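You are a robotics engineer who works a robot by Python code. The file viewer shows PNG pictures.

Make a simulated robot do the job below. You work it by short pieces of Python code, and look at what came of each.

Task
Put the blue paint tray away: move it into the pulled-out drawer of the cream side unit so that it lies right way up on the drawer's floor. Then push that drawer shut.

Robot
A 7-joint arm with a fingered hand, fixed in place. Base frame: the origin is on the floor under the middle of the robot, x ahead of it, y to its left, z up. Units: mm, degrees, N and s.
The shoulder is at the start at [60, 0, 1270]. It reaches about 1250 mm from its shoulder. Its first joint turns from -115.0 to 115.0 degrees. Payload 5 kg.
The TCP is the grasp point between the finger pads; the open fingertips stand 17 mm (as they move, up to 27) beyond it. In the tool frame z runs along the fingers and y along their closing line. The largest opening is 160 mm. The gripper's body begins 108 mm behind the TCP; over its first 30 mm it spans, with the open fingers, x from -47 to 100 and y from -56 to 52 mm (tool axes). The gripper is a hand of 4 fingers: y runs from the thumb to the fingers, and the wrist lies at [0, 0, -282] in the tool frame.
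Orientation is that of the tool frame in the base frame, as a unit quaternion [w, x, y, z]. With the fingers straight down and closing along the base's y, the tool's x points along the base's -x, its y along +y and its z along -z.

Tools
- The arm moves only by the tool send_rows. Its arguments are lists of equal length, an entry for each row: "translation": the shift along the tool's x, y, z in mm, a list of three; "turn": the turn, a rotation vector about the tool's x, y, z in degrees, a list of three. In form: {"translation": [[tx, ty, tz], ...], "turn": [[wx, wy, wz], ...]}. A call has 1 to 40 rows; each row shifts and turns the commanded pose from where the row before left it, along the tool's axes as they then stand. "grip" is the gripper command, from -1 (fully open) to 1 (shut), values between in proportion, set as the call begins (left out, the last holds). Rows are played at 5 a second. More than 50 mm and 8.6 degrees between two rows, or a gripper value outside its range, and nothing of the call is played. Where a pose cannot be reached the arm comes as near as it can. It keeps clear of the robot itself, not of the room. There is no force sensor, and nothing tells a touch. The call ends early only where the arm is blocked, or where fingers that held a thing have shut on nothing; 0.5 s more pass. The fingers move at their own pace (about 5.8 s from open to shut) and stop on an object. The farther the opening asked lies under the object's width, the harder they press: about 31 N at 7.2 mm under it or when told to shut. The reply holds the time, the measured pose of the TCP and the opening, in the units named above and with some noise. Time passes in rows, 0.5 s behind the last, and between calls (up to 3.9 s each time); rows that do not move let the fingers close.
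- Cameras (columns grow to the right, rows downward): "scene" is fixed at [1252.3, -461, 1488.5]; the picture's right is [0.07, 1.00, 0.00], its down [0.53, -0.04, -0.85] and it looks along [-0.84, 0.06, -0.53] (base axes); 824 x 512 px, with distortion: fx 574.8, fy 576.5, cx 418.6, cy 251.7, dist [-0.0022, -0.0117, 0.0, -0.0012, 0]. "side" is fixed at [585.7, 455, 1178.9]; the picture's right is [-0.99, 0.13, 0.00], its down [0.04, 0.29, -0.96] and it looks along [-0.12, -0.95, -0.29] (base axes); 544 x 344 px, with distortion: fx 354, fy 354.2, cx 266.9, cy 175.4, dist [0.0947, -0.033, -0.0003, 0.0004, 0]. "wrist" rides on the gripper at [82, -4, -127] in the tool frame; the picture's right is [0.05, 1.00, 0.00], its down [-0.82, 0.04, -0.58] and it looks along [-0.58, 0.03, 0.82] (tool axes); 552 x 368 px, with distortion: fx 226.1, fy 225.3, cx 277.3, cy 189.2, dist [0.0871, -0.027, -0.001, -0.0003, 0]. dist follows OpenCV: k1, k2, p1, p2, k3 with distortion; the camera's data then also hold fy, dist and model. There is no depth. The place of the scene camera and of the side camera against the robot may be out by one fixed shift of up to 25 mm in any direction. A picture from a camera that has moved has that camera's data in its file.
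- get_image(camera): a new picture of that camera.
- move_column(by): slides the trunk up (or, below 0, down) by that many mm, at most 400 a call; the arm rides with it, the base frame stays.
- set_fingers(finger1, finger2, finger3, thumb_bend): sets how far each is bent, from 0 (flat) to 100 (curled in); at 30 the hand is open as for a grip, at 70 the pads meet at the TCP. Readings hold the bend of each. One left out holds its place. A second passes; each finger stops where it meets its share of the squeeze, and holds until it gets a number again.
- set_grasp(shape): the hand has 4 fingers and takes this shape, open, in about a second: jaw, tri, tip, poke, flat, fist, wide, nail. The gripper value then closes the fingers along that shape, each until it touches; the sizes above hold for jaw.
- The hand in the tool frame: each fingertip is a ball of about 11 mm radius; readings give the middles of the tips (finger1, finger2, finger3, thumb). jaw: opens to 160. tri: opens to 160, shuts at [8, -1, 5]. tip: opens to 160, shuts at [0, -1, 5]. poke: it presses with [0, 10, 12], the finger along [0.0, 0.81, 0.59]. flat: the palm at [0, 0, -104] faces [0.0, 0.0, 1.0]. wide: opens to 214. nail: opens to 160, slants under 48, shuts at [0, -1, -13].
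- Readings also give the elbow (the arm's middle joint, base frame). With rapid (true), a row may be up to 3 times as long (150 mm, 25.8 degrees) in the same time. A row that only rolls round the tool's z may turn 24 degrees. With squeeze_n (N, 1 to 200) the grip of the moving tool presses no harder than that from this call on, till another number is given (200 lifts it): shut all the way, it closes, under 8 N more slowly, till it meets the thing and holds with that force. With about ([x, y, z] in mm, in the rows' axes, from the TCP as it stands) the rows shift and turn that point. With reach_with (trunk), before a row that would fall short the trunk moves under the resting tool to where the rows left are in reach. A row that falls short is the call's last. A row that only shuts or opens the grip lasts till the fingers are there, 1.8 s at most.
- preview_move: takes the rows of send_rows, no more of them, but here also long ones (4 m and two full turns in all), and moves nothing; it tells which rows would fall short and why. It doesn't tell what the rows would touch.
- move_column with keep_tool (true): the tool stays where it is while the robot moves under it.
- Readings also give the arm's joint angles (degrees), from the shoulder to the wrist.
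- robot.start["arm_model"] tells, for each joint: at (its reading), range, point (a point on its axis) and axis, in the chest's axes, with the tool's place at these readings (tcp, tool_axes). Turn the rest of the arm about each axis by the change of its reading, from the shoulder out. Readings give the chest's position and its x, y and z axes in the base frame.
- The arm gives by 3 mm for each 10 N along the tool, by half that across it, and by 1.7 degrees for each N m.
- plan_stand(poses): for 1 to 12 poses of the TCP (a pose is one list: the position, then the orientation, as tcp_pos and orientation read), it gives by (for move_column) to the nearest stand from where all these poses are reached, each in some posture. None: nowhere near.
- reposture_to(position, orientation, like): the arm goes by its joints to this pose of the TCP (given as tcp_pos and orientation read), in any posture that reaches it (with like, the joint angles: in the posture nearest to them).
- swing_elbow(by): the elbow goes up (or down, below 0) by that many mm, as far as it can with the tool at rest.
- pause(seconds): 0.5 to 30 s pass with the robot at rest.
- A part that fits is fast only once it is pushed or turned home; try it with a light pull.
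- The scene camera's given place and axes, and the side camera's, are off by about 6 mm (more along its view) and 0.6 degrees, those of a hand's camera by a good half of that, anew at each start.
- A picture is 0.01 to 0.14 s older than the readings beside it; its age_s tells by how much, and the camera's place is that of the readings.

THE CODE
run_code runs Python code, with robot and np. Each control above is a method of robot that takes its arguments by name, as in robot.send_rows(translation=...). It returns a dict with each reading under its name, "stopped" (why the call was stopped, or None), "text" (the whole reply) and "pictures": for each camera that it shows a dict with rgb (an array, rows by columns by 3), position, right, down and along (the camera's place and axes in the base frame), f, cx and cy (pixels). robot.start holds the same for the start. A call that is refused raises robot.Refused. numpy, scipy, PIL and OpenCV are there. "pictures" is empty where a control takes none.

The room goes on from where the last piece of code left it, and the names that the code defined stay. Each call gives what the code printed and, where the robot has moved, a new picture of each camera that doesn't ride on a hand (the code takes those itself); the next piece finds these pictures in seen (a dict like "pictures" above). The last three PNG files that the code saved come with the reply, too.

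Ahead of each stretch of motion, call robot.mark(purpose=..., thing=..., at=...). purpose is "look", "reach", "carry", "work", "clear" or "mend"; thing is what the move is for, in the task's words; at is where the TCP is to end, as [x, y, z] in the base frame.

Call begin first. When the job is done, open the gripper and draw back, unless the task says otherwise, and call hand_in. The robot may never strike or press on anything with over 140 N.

Request:
begin()

```text
The code runs in /workdir/runs/start0.
t: 0.0
tcp_pos: [690.3, -29.2, 1158.0]
orientation: [0.0, 0.001, 1.0, 0.0]
gripper_width: 160.1
shape: jaw
bend: [30.0, 30.0, 30.0, 30.0]
fingertips: [[29.5, 90.1, 6.2], [-0.7, 90.3, 6.7], [-30.5, 90.0, 6.4], [0.6, -92.3, 4.4]]
joint angles: [10.5, 25.4, 9.9, 105.0, -5.6, 50.1, -87.9]
elbow: [311.6, -41.1, 1701.5]
trunk travel left (down, up): [-625.0, 365.0]
chest position: [-0.3, 0.3, 1269.4]
chest axes: [[1.0, -0.0002, -0.0001], [0.0002, 1.0, 0.0], [0.0001, 0.0, 1.0]]
at 0 s; pictures: scene, side
```

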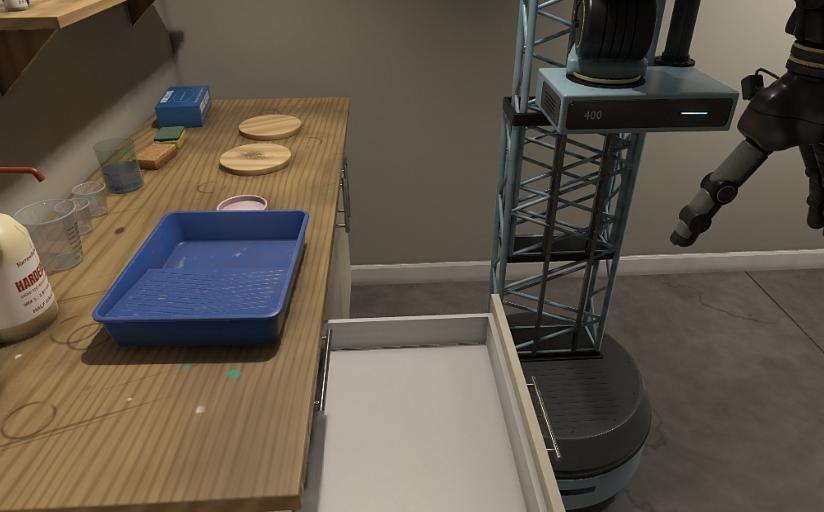

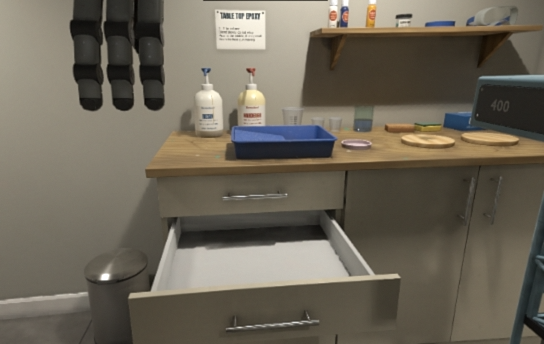

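```python
import numpy as np, cv2
from PIL import Image
print({k:v for k,v in robot.start.items() if k not in('pictures',)})
for k,p in robot.start['pictures'].items():
    print(k,{a:b for a,b in p.items() if a!='rgb'})
P0=robot.start['pictures']
def save(p,name,s=2,crop=None):
    im=p['rgb'] if isinstance(p,dict) else p
    im=np.asarray(im,dtype=np.uint8)
    if crop: im=im[crop[1]:crop[3],crop[0]:crop[2]]
    Image.fromarray(cv2.resize(im,None,fx=s,fy=s,interpolation=cv2.INTER_CUBIC)).save(name)
w=robot.get_image(camera='wrist')
print(w.keys())
W0=w['pictures']['wrist']
print({a:b for a,b in W0.items() if a!='rgb'})
save(P0['scene'],'scene.png',2);save(P0['side'],'side.png',3);save(W0,'wrist.png',2)
```

```text
{'stopped': None, 'text': 't: 0.0\ntcp_pos: [690.3, -29.2, 1158.0]\norientation: [0.0, 0.001, 1.0, 0.0]\ngripper_width: 160.1\nshape: jaw\nbend: [30.0, 30.0, 30.0, 30.0]\nfingertips: [[29.5, 90.1, 6.2], [-0.7, 90.3, 6.7], [-30.5, 90.0, 6.4], [0.6, -92.3, 4.4]]\njoint angles: [10.5, 25.4, 9.9, 105.0, -5.6, 50.1, -87.9]\nelbow: [311.6, -41.1, 1701.5]\ntrunk travel left (down, up): [-625.0, 365.0]\nchest position: [-0.3, 0.3, 1269.4]\nchest axes: [[1.0, -0.0002, -0.0001], [0.0002, 1.0, 0.0], [0.0001, 0.0, 1.0]]', 't': 0.0, 'tcp_pos': [690.3, -29.2, 1158.0], 'orientation': [0.0, 0.001, 1.0, 0.0], 'gripper_width': 160.1, 'shape': 'jaw', 'bend': [30.0, 30.0, 30.0, 30.0], 'fingertips': [[29.5, 90.1, 6.2], [-0.7, 90.3, 6.7], [-30.5, 90.0, 6.4], [0.6, -92.3, 4.4]], 'joint angles': [10.5, 25.4, 9.9, 105.0, -5.6, 50.1, -87.9], 'elbow': [311.6, -41.1, 1701.5], 'trunk travel left (down, up)': [-625.0, 365.0], 'chest position': [-0.3, 0.3, 1269.4], 'chest axes': [[1.0, -0.0002, -0.0001], [0.0002, 1.0, 0.0], [0.0001, 0.0, 1.0]], 'arm_model': {'at': [10.5, 25.41, 9.92, 104.97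, -5.56, 50.08, -87.94], 'range': [[-112.0, 112.0], [-18.0, 155.0], [-147.0, 147.0], [2.0, 147.0], [-164.0, 164.0], [-115.0, 115.0], [-172.0, 172.0]], 'point': [[59.9, -0.1, -99.9], [59.9, -0.1, 0.1], [123.1, -11.8, 135.4], [309.6, -38.8, 432.8], [450.4, -38.0, 371.1], [690.6, -29.5, 170.1], [690.6, -29.5, 100.1]], 'axis': [[0.0001, 0.0, -1.0], [0.1822, 0.9833, 0.0001], [0.4218, -0.0782, 0.9033], [0.0265, 0.9969, 0.0739], [0.7666, 0.0272, -0.6416], [-0.0357, 0.9994, -0.0003], [0.0002, -0.0003, -1.0]], 'slides': [False, False, False, False, False, False, False], 'tcp': [690.6, -29.6, -111.6], 'tool_axes': [[-1.0, 0.0002, -0.0002], [0.0002, 1.0, -0.0003], [0.0002, -0.0003, -1.0]]}}
scene {'position': array([1252.3, -461. , 1488.5]), 'right': array([0.0656, 0.9978, 0.    ]), 'down': array([ 0.5335, -0.0351, -0.8451]), 'along': array([-0.8432,  0.0555, -0.5347]), 'f': 574.8, 'cx': 418.6, 'cy': 251.7, 'fy': 576.5, 'dist': array([-0.0022, -0.0117,  0.    , -0.0012,  0.    ]), 'model': 'radial', 'age_s': 0.089}
wrist {'position': array([ 608.6,  -32.4, 1285.6]), 'right': array([-0.052 ,  0.9987, -0.0018]), 'down': array([0.8156, 0.0436, 0.577 ]), 'along': array([ 0.5762,  0.0285, -0.8168]), 'f': 226.1, 'cx': 277.3, 'cy': 189.2, 'fy': 225.3, 'dist': array([ 0.0871, -0.027 , -0.001 , -0.0003,  0.    ]), 'model': 'radial', 'age_s': 0.045}
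side {'position': array([ 585.7,  455. , 1178.9]), 'right': array([-0.9921,  0.1251,  0.    ]), 'down': array([ 0.0368,  0.2917, -0.9558]), 'along': array([-0.1195, -0.9483, -0.294 ]), 'f': 354.0, 'cx': 266.9, 'cy': 175.4, 'fy': 354.2, 'dist': array([ 0.0947, -0.033 , -0.0003,  0.0004,  0.    ]), 'model': 'radial', 'age_s': 0.121}
dict_keys(['stopped', 'text', 'taken', 'pictures'])
{'position': array([ 608.6,  -32.4, 1285.6]), 'right': array([-0.052 ,  0.9987, -0.0018]), 'down': array([0.8156, 0.0436, 0.577 ]), 'along': array([ 0.5762,  0.0285, -0.8168]), 'f': 226.1, 'cx': 277.3, 'cy': 189.2, 'fy': 225.3, 'dist': array([ 0.0871, -0.027 , -0.001 , -0.0003,  0.    ]), 'model': 'radial', 'age_s': 0.045}
at 0 s; pictures: scene.png, side.png, wrist.png
```

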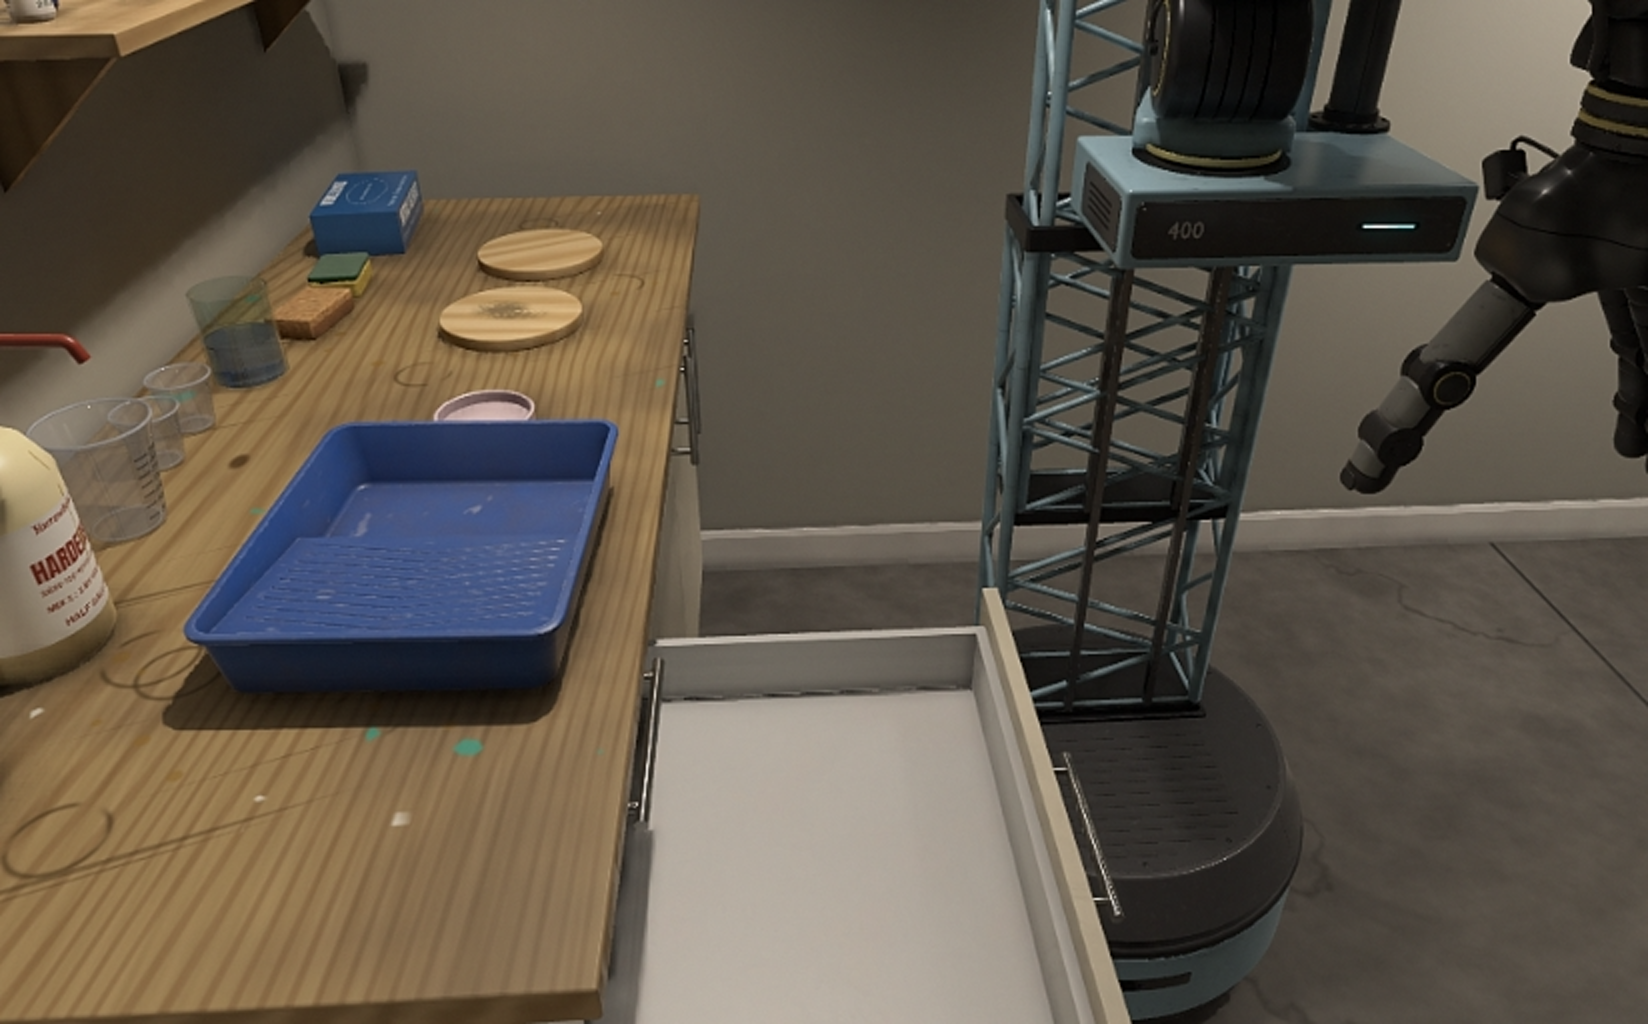

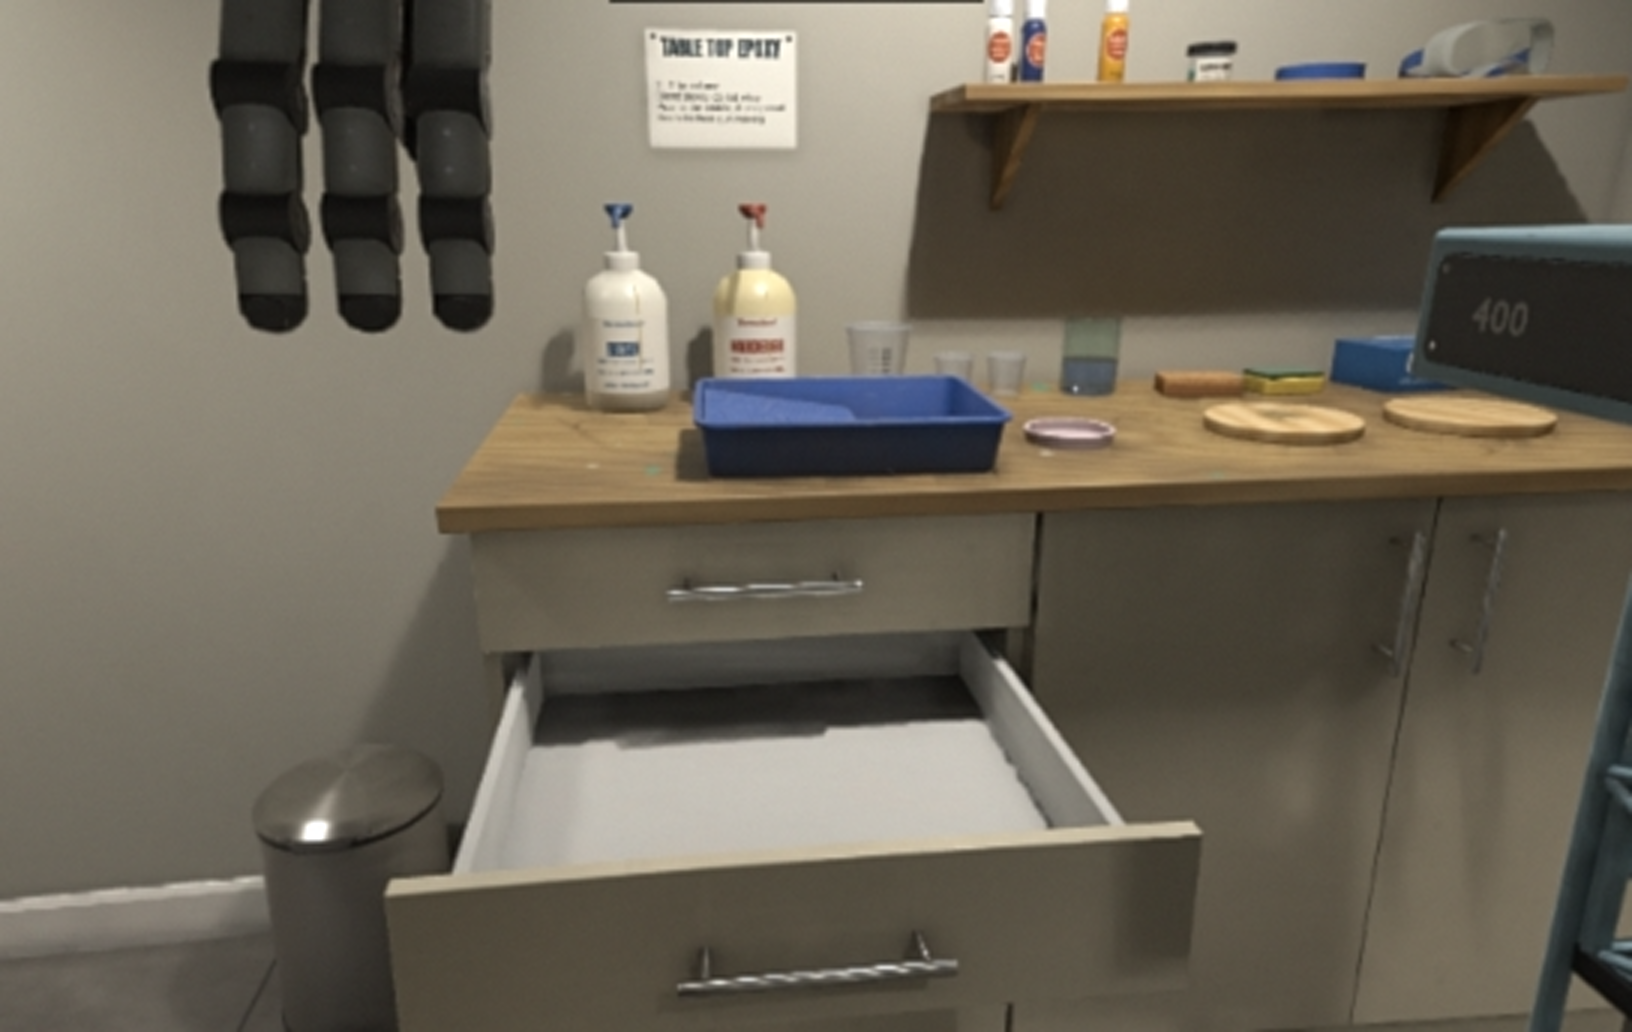

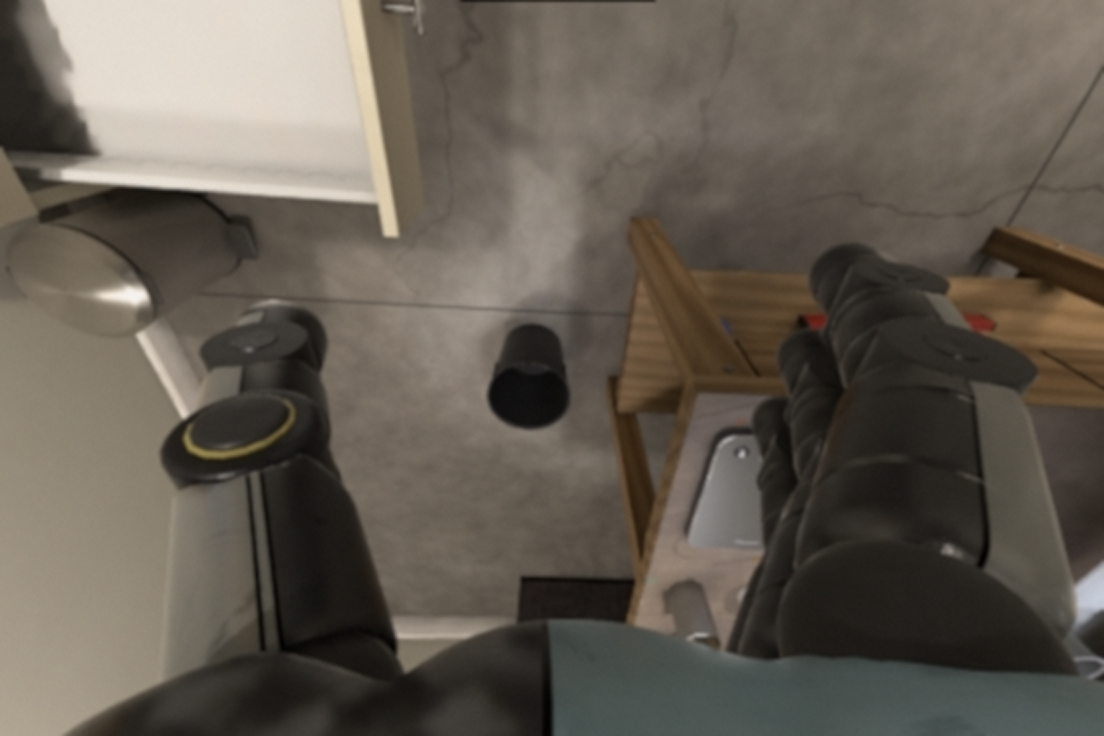

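```python
from PIL import ImageDraw
def zoom(p,name,crop,s=6,step=10,pts=None,gamma=1.0):
    im=np.asarray(p['rgb'],dtype=np.uint8)[crop[1]:crop[3],crop[0]:crop[2]]
    if gamma!=1: im=(255*(im/255.)**gamma).astype(np.uint8)
    I=Image.fromarray(cv2.resize(im,None,fx=s,fy=s,interpolation=cv2.INTER_CUBIC))
    d=ImageDraw.Draw(I)
    for x in range((crop[0]//step+1)*step,crop[2],step):
        X=(x-crop[0]+.5)*s; d.line([(X,0),(X,8)],fill=(255,255,0)); d.text((X+2,8),str(x),fill=(255,255,0))
        for y in range((crop[1]//step+1)*step,crop[3],step):
            Y=(y-crop[1]+.5)*s; d.point([(X,Y),(X+1,Y),(X,Y+1),(X-1,Y),(X,Y-1)],fill=(255,0,0))
    for y in range((crop[1]//step+1)*step,crop[3],step):
        Y=(y-crop[1]+.5)*s; d.line([(0,Y),(8,Y)],fill=(255,255,0)); d.text((10,Y-5),str(y),fill=(255,255,0))
    if pts is not None:
        for q in pts:
            X=(q[0]-crop[0]+.5)*s;Y=(q[1]-crop[1]+.5)*s
            d.ellipse([X-2,Y-2,X+2,Y+2],fill=(0,255,0))
    I.save(name)
def KD(p):
    return np.array([[p['f'],0,p['cx']],[0,p.get('fy',p['f']),p['cy']],[0,0,1.]]),np.array(p['dist'],float)
def Rc(p):
    M=np.array([p['right'],p['down'],p['along']],float)
    u,s,vt=np.linalg.svd(M);return u@vt
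def ray(p,uv):
    K,D=KD(p)
    n=cv2.undistortPointsIter(np.array([[uv]],float),K,D,None,None,(3,100,1e-9))[0,0]
    d=Rc(p).T@np.array([n[0],n[1],1]);return np.array(p['position'],float),d/np.linalg.norm(d)
def proj(p,X):
    K,D=KD(p);X=np.atleast_2d(np.array(X,float))
    c=(X-np.array(p['position']))@Rc(p).T
    return cv2.projectPoints(c,np.zeros(3),np.zeros(3),K,D)[0][:,0]
def onplane(p,uv,val,ax=2):
    o,d=ray(p,uv);return o+d*(val-o[ax])/d[ax]
def tri(*obs):
    A=np.zeros((3,3));b=np.zeros(3);rs=[ray(p,uv) for p,uv in obs]
    for o,d in rs:
        M=np.eye(3)-np.outer(d,d);A+=M;b+=M@o
    X=np.linalg.solve(A,b)
    return X.round(1),[round(float(np.linalg.norm(np.cross(X-o,d))),1) for o,d in rs]
zoom(P0['scene'],'a.png',(80,190,340,370),6)
zoom(P0['side'],'b.png',(210,110,390,180),9,gamma=0.7)
zoom(P0['side'],'c.png',(120,160,410,344),5.5,gamma=0.8)
```

```text
at 0 s; pictures: a.png, b.png, c.png
```

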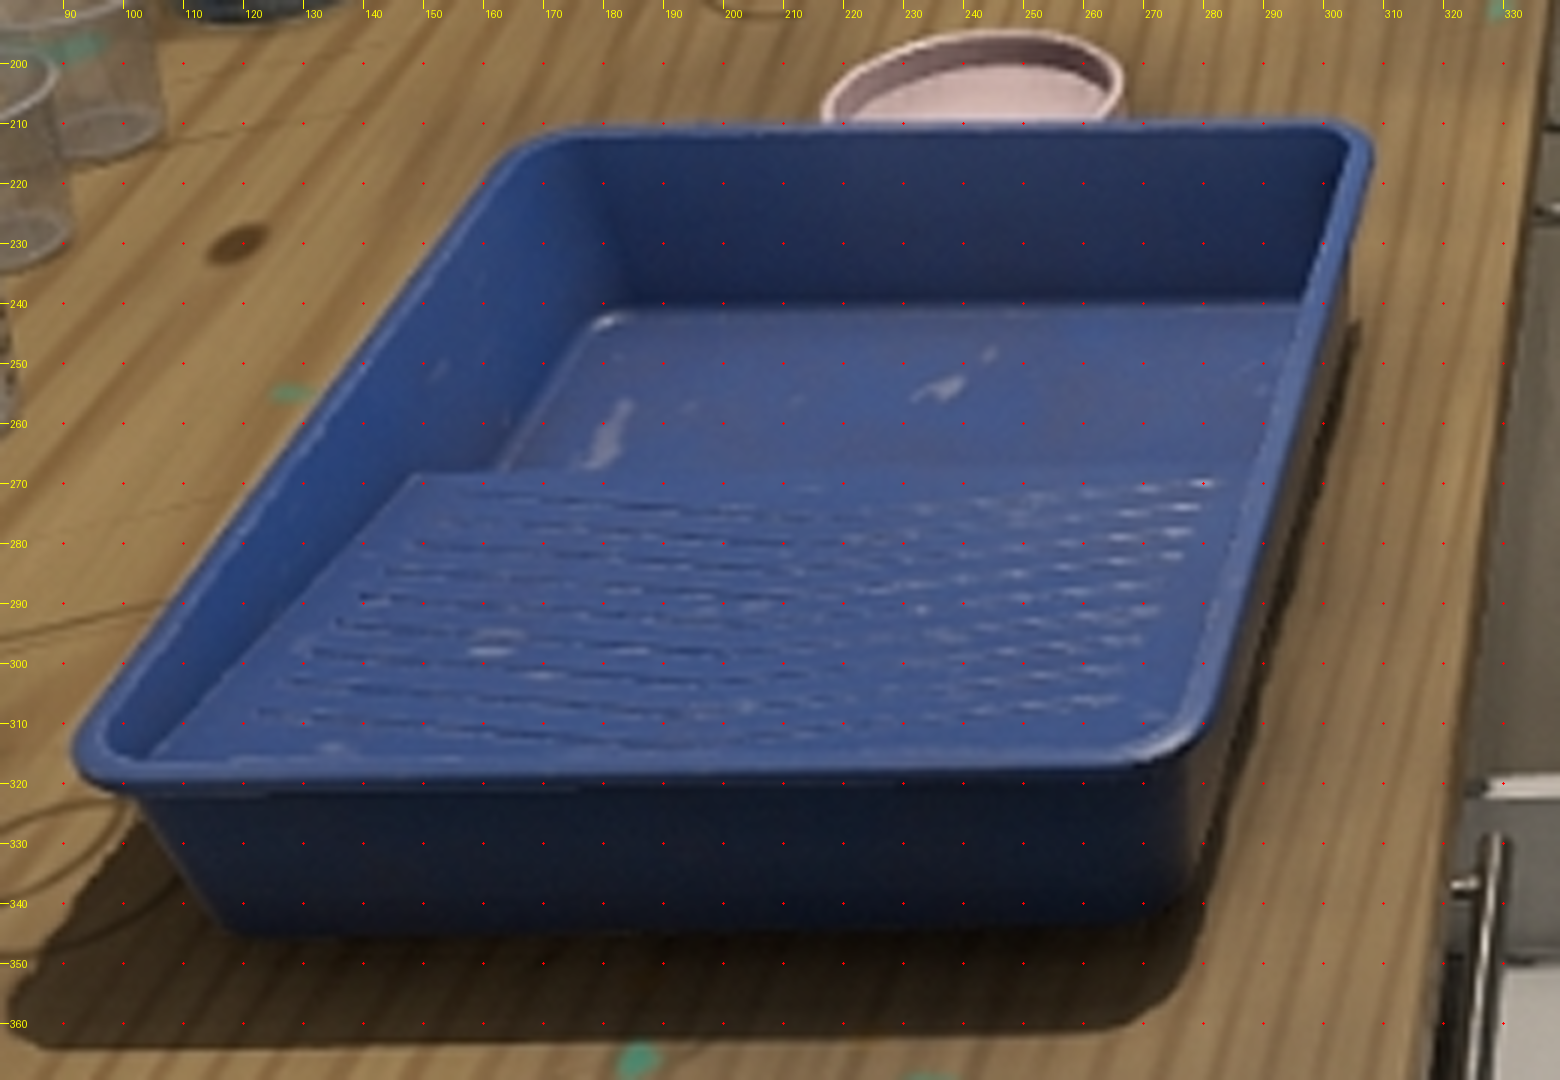

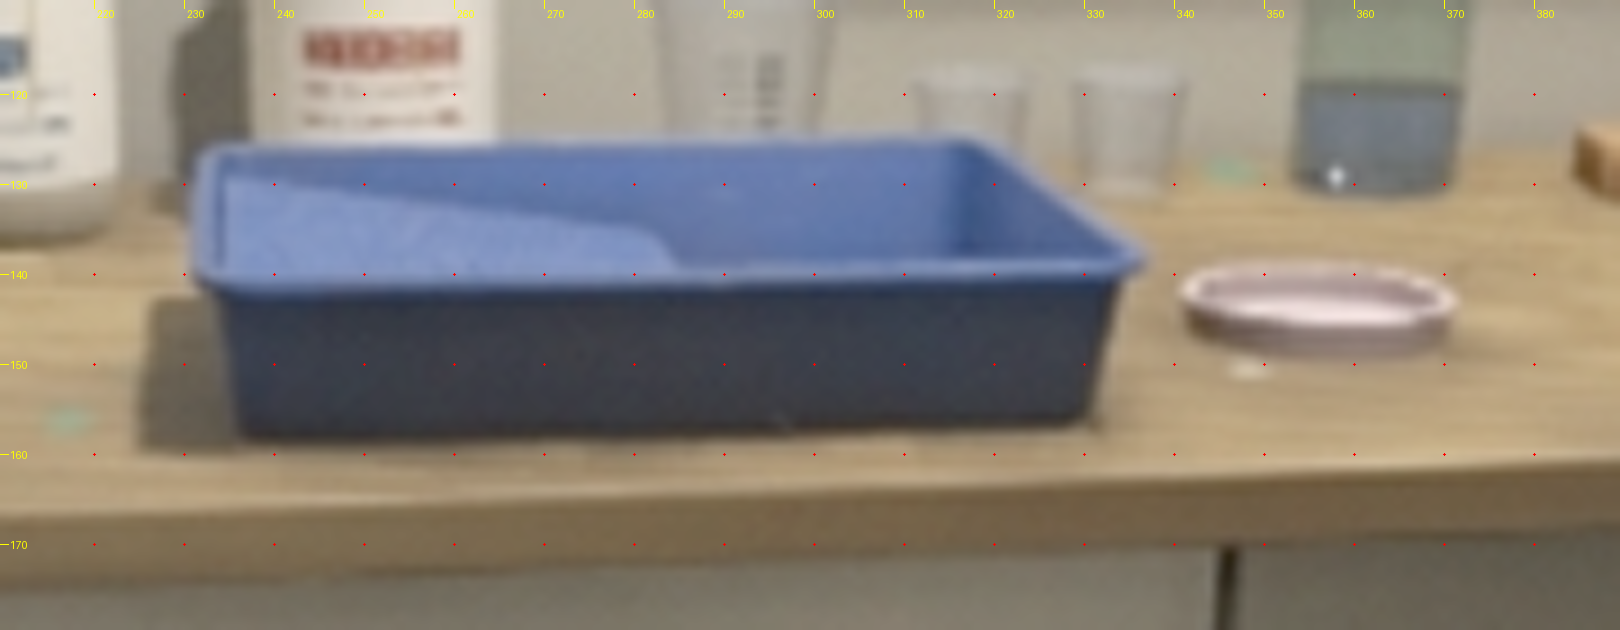

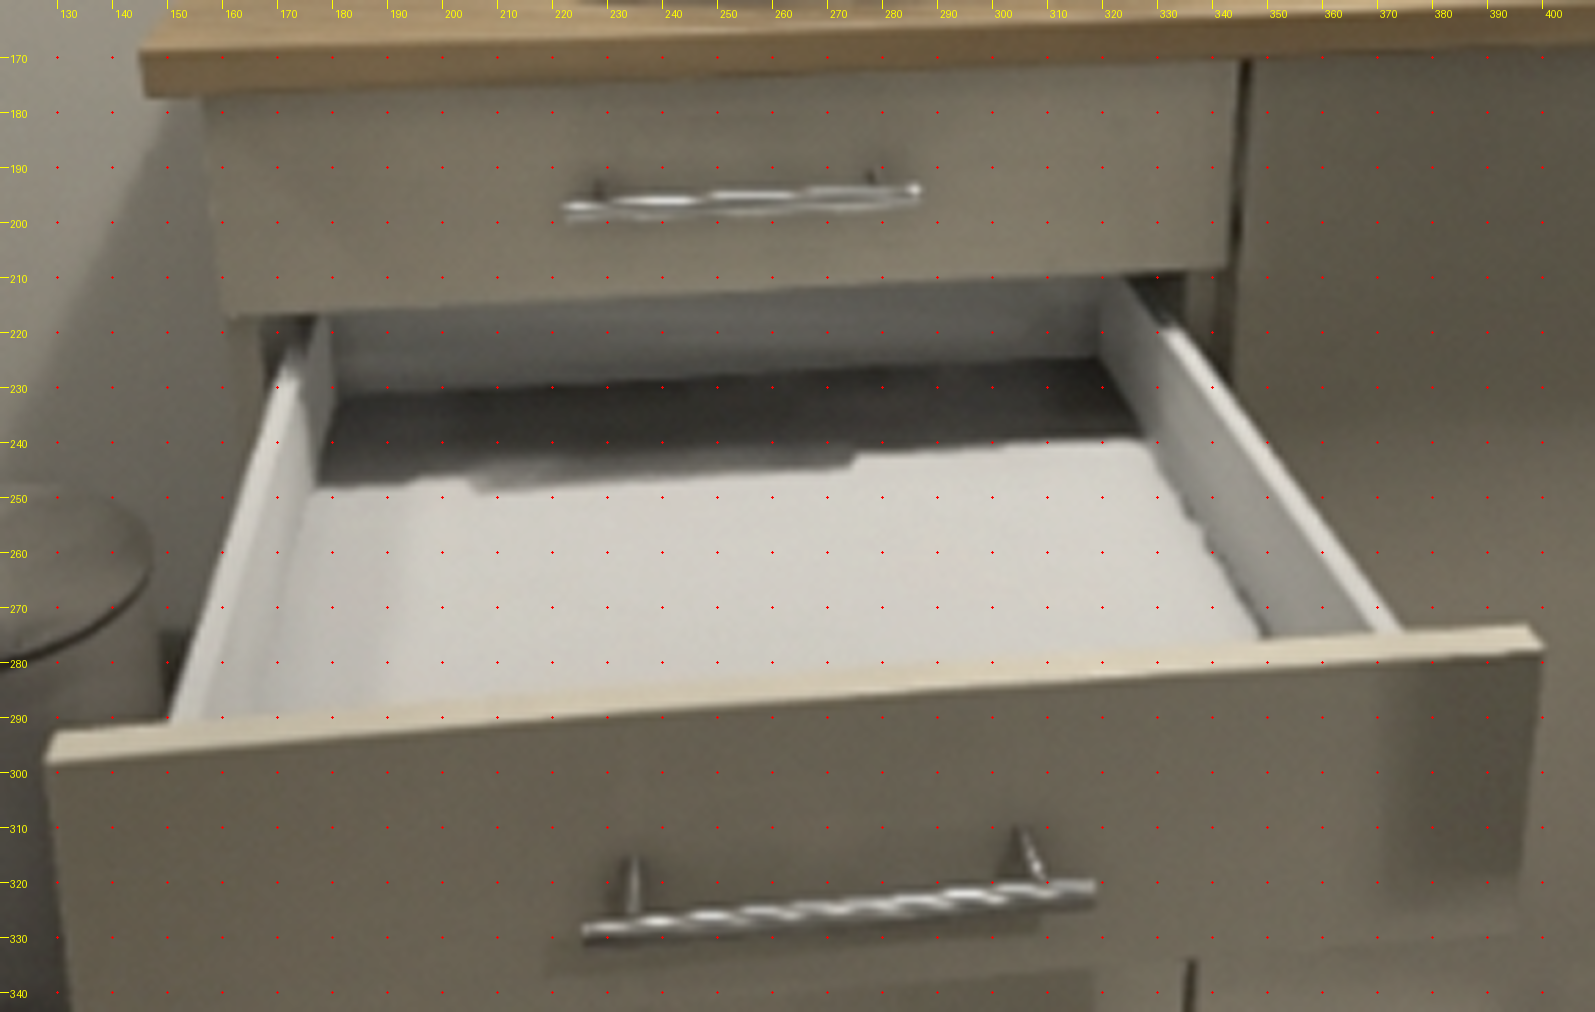

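```python
zoom(P0['scene'],'a.png',(280,280,580,512),5)
zoom(P0['scene'],'b.png',(650,140,824,270),8,gamma=0.6)
zoom(W0,'c.png',(0,0,260,140),6,gamma=1)
```

```text
at 0 s; pictures: a.png, b.png, c.png
```

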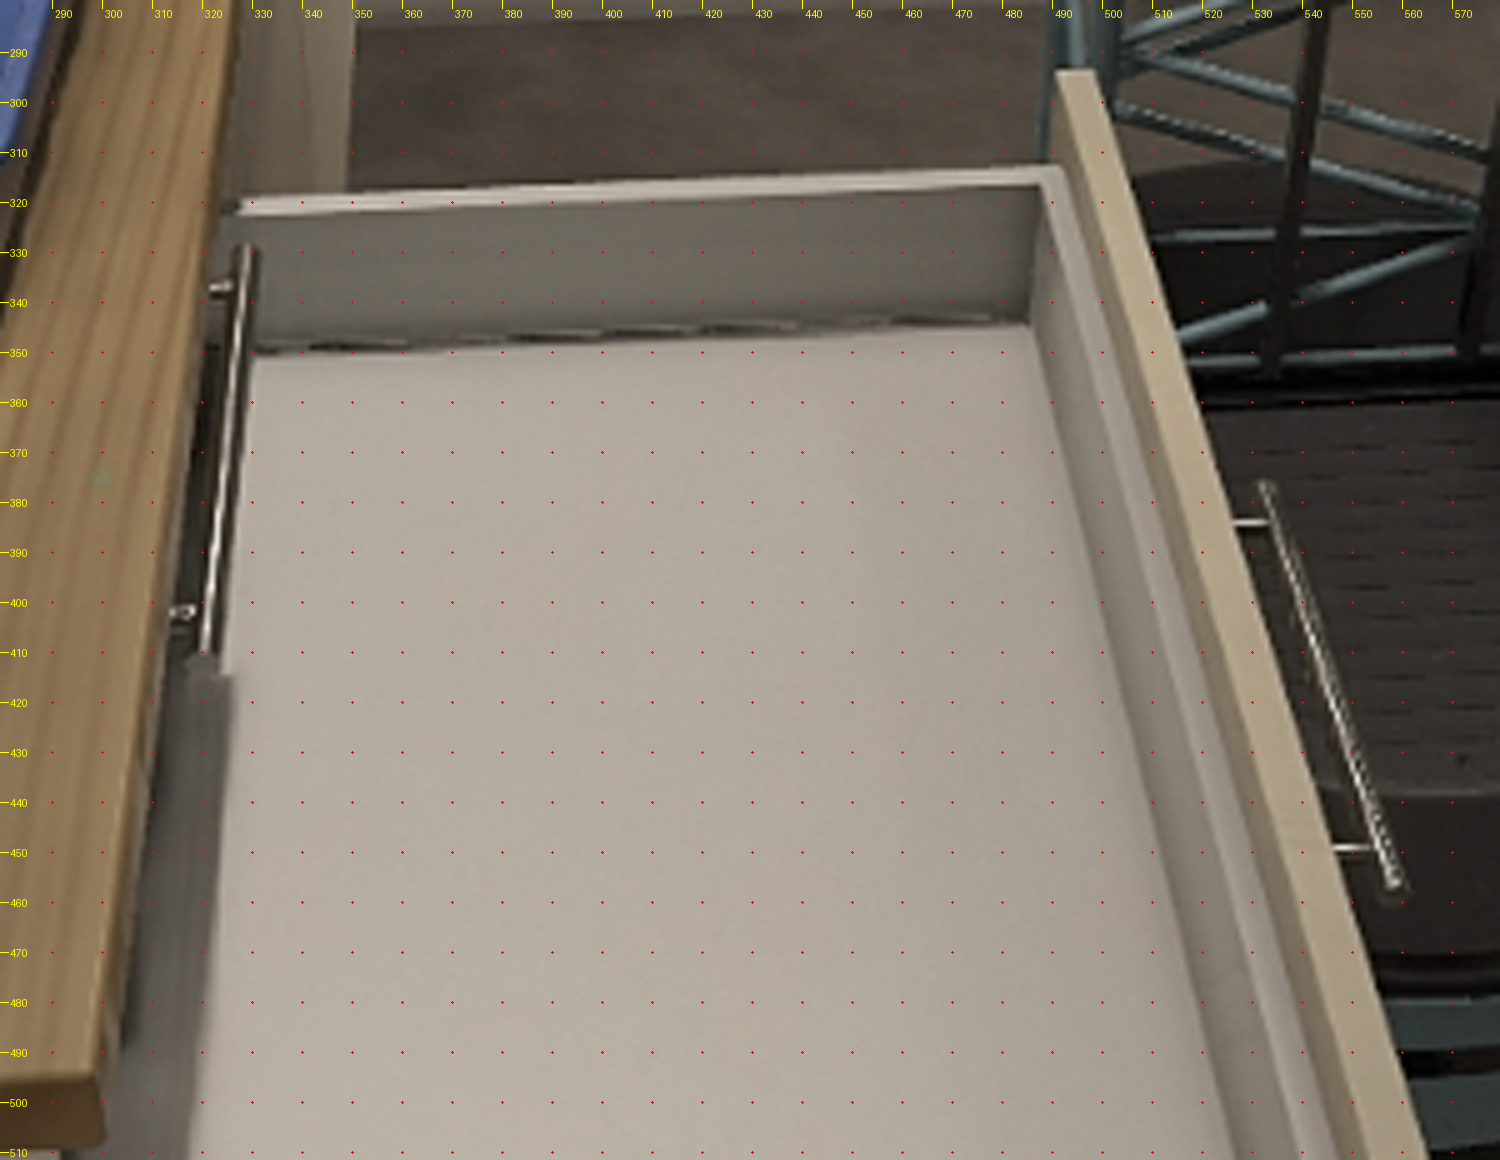

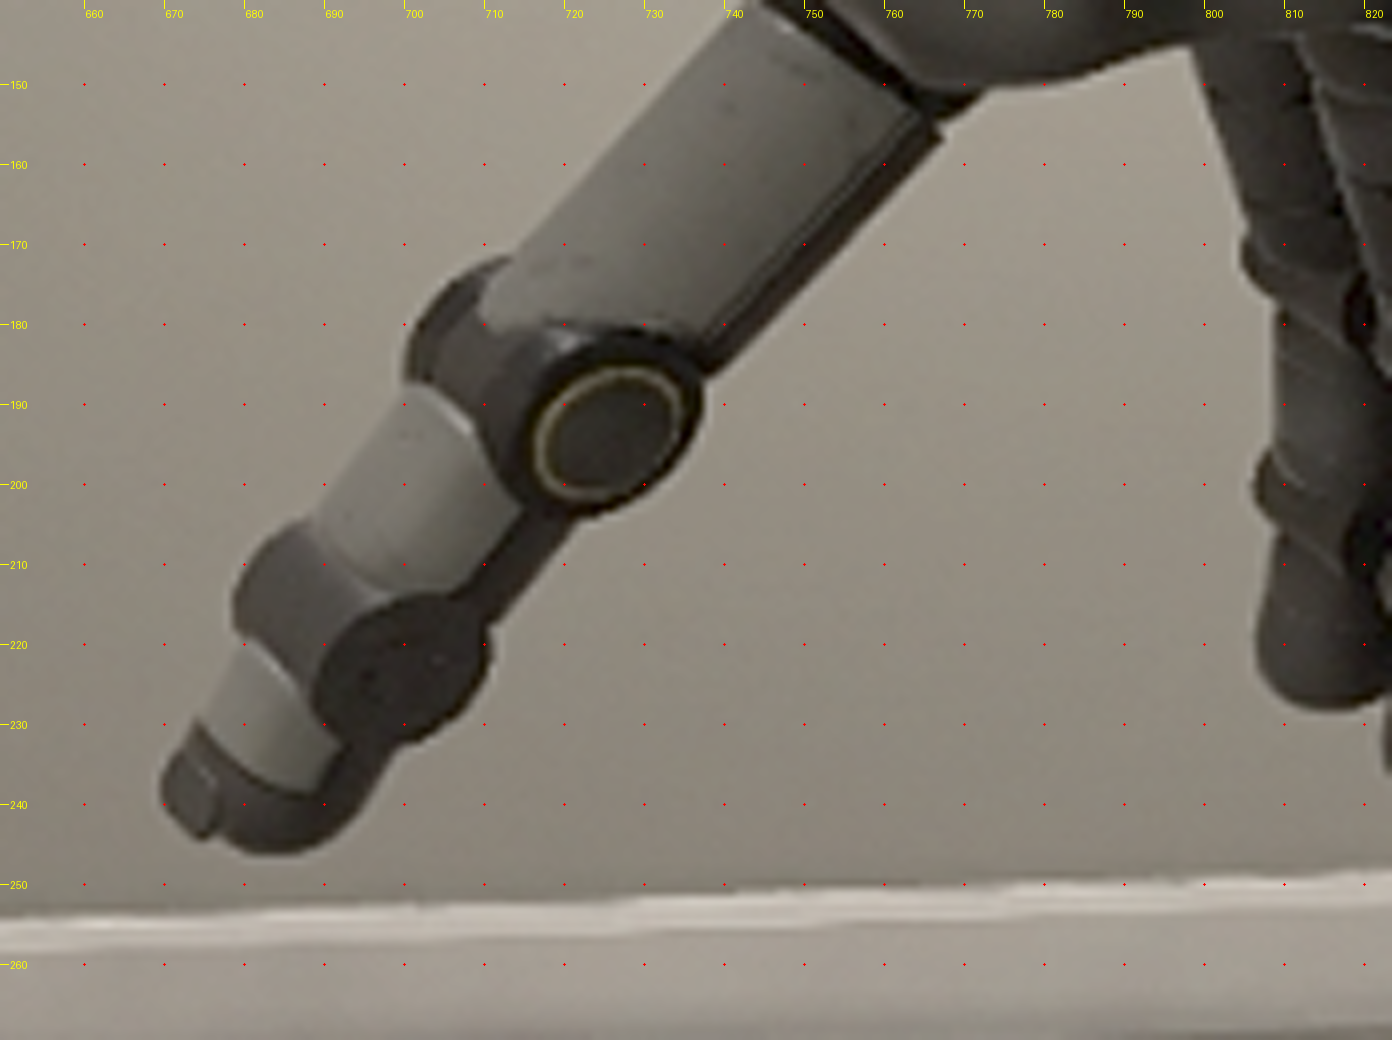

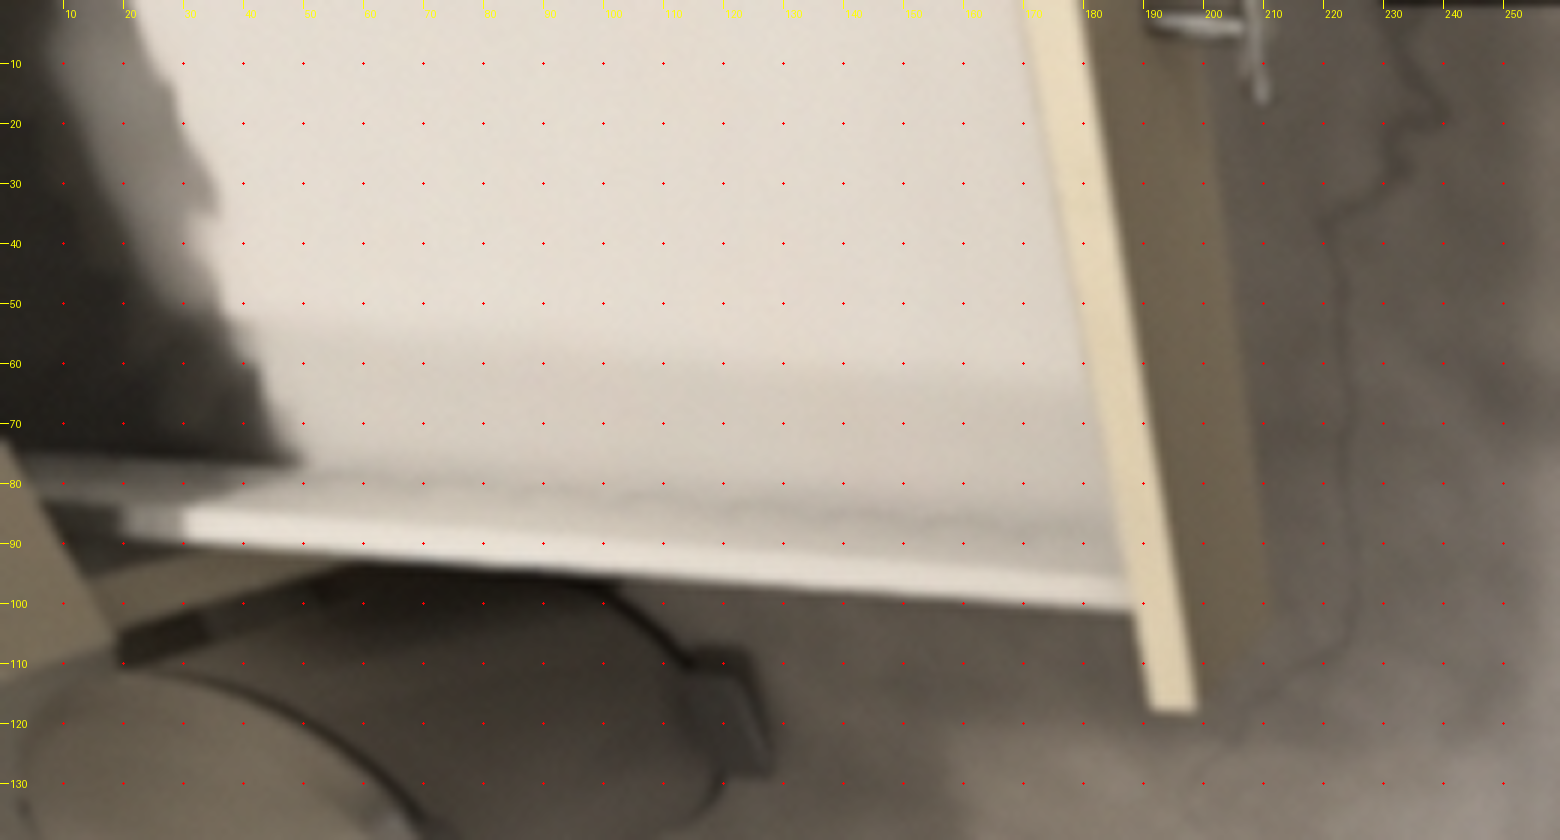

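```python
from scipy.spatial.transform import Rotation as Rot
def q2R(q): return Rot.from_quat([q[1],q[2],q[3],q[0]]).as_matrix()
def R2q(R):
    q=Rot.from_matrix(R).as_quat();return [float(q[3]),float(q[0]),float(q[1]),float(q[2])]
def tips(r): return np.array(r['tcp_pos'])+np.array(r['fingertips'])@q2R(r['orientation']).T
S,D=P0['scene'],P0['side']
T=tips(robot.start);print(T)
print('scene',proj(S,T));print('side',proj(D,T));print('wrist',proj(W0,T))
pairs={'counter corner top':((298.5,494),(145,169.5)),
'front top -x outer':((498,293.7),(400.5,277.7)),
'front top -x inner':((490.8,293.7),(397,273.5)),
'handle -x':((532.7,376),(318.5,322)),
'handle +x':((559,458),(225.5,329.7)),
'uh -x':((329,329),(287,195)),
'uh +x':((321,411),(222,198.3)),
'green':((234,373),(217.2,156)),
'tray +x+y':((278,314),(232.5,140.5)),
'tray -x+y':((307,211.5),(336,138.5)),
'tray -x-y':((168,212),(317.5,125)),
'tray +x-y':((93,318),(232,126)),
'lid':((241.5,205.5),(356,142.3)),
'wood1':((255.3,157),(427.5,138.5)),
}
for k,(a,b) in pairs.items(): print(k,tri((S,a),(D,b)))
print('front top +x outer',tri((W0,(199,118)),(D,(127.7,298.3))))
print('front top +x inner',tri((W0,(191,118)),(D,(129.7,292.8))))
print('handle +x',tri((W0,(209.5,16.5)),(D,(225.5,329.7))),tri((W0,(209.5,16.5)),(S,(559,458))))
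zoom(D,'a.png',(60,60,180,125),10,gamma=.6,pts=proj(D,T))
```

```text
[[ 660.98025882   60.95881974 1151.8       ]
 [ 691.18059842   61.0984194  1151.3       ]
 [ 720.97993882   60.73882006 1151.6       ]
 [ 689.51540138 -121.4986154  1153.6       ]]
scene [[807.78048888 211.77230083]
 [823.67971828 224.20562519]
 [840.36893096 236.81410887]
 [675.93756825 226.75080576]]
side [[147.43935886  92.19033261]
 [116.39931988  92.55187468]
 [ 84.77071842  92.00660096]
 [150.76421266  82.34920237]]
wrist [[426.54484581 139.2592408 ]
 [406.62266989 180.38849214]
 [391.25981553 213.05543889]
 [134.78557493 167.66328398]]
counter corner top (array([ 816.9, -577.2,  886.1]), [6.3, 6.3])
front top -x outer (array([ 202.4, -211.7,  711.7]), [8.4, 8.4])
front top -x inner (array([ 202.1, -228.3,  712.1]), [8.2, 8.2])
handle -x (array([ 400. , -171.8,  644.4]), [7.8, 7.8])
handle +x (array([ 600.7, -173.5,  643.9]), [9.0, 9.0])
uh -x (array([ 395.7, -576.3,  786.9]), [6.4, 6.4])
uh +x (array([ 598.9, -576. ,  786.6]), [5.7, 5.7])
green (array([ 610.7, -692.9,  890.5]), [7.2, 7.2])
tray +x+y (array([ 559.7, -627.1,  955.2]), [6.0, 6.0])
tray -x+y (array([ 234.3, -615.4,  954.1]), [6.9, 6.9])
tray -x-y (array([ 220.9, -887.7,  954.4]), [6.1, 6.1])
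tray +x-y (array([ 552.4, -898.6,  956.1]), [6.0, 6.0])
lid (array([ 105.4, -775.3,  905.2]), [6.9, 6.9])
wood1 (array([-174.8, -793.4,  904.2]), [9.9, 9.9])
front top +x outer (array([ 797.5, -218. ,  716.4]), [5.8, 5.8])
front top +x inner (array([ 798.6, -237.7,  715.8]), [6.2, 6.2])
handle +x (array([ 599.4, -182.8,  643.2]), [5.8, 5.8]) (array([ 608.9, -176.8,  647. ]), [6.0, 6.0])
at 0 s; pictures: a.png
```

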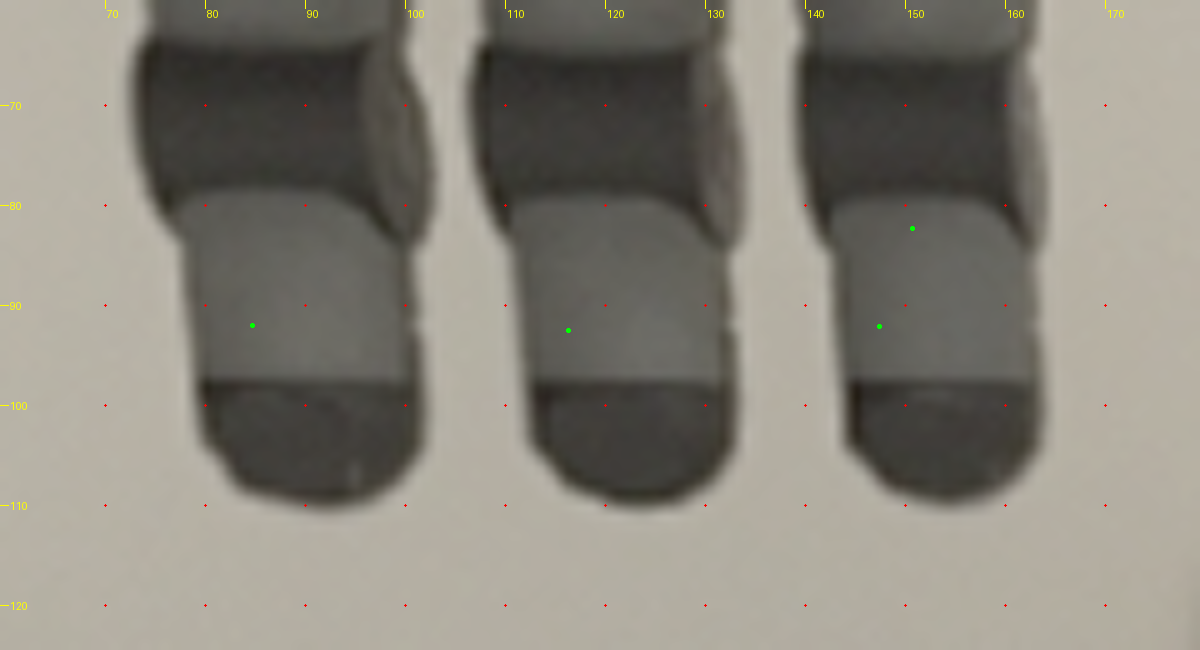

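```python
from scipy.optimize import least_squares
def adj(p,v):
    q=dict(p);R=Rot.from_rotvec(np.radians(v[3:6])).as_matrix()
    q['position']=np.array(p['position'])+v[:3]
    for k in('right','down','along'): q[k]=R@np.array(p[k])
    return q
obs=[]
for k,(a,b) in pairs.items():
    wgt=2.0 if k.startswith('tray') or k in('wood1','lid') else 0.8
    obs+= [('S',k,a,wgt),('D',k,b,wgt)]
obs+=[('W','fo+',(199,118),.8),('D','fo+',(127.7,298.3),.8),('W','fi+',(191,118),.8),('D','fi+',(129.7,292.8),.8),('W','handle +x',(209.5,16.5),1.2)]
known=[('D',T[0],(153.7,99.7)),('D',T[1],(123,99.7)),('D',T[2],(91,99.7)),('S',T[3],(683.5,235.5)),('S',T[0],(816,219.5))]
names=sorted({o[1] for o in obs})
base={'S':S,'D':D,'W':W0}
X0=np.array([tri(*[(base[o[0]],o[2]) for o in obs if o[1]==n])[0] for n in names])
def unpack(v):
    c={'S':adj(S,v[0:6]),'D':adj(D,v[6:12]),'W':adj(W0,v[12:18])}
    return c,dict(zip(names,v[21:].reshape(-1,3)))
def res(v):
    c,X=unpack(v);r=[]
    for cam,n,uv,s in obs: r+=list((proj(c[cam],X[n])[0]-uv)/s)
    for cam,Y,uv in known: r+=list((proj(c[cam],Y)[0]-uv)/1.3)
    sh=v[18:21]
    r+=list(sh/12)+list((v[0:3]-sh)/6)+list((v[6:9]-sh)/6)+list(v[3:6]/.45)+list(v[9:12]/.45)+list(v[12:15]/2.5)+list(v[15:18]/.3)
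    r+=[(X['fo+'][2]-X['front top -x outer'][2]),(X['fi+'][2]-X['front top -x inner'][2]),X['handle -x'][2]-X['handle +x'][2],X['uh -x'][2]-X['uh +x'][2],X['green'][2]-X['counter corner top'][2]]
    zs=[X[k][2] for k in names if k.startswith('tray')];r+=list((np.array(zs)-np.mean(zs))/1.5)
    return np.array(r)
sol=least_squares(res,np.r_[np.zeros(21),X0.ravel()])
C,X=unpack(sol.x);print(sol.x[:21].round(2),sol.cost)
for n in names: print(n,X[n].round(1))
```

```text
[-2.18 -5.93  3.41  0.03  0.43  0.26  4.03 -4.57  6.99  0.04 -0.13  0.31
 -0.76 -0.83  0.28 -0.12  0.09 -0.12  0.82 -4.66  4.62] 4.924604479787829
counter corner top [ 822.5 -580.8  899.1]
fi+ [ 800.8 -238.3  722.5]
fo+ [ 799.8 -219.3  722.4]
front top -x inner [ 204.7 -238.6  722.4]
front top -x outer [ 204.9 -222.   722.2]
green [ 616.6 -697.7  899.5]
handle +x [ 602.8 -181.   654.8]
handle -x [ 402.2 -180.7  654.8]
lid [ 113.2 -783.3  915.9]
tray +x+y [ 566.5 -633.   965.5]
tray +x-y [ 560.  -901.7  965.6]
tray -x+y [ 242.2 -623.7  965.3]
tray -x-y [ 230.2 -893.5  965.4]
uh +x [ 603.7 -581.6  798.5]
uh -x [ 401.6 -583.4  798.4]
wood1 [-168.  -803.8  913.9]
at 0 s; pictures: none, as the robot has not moved
```

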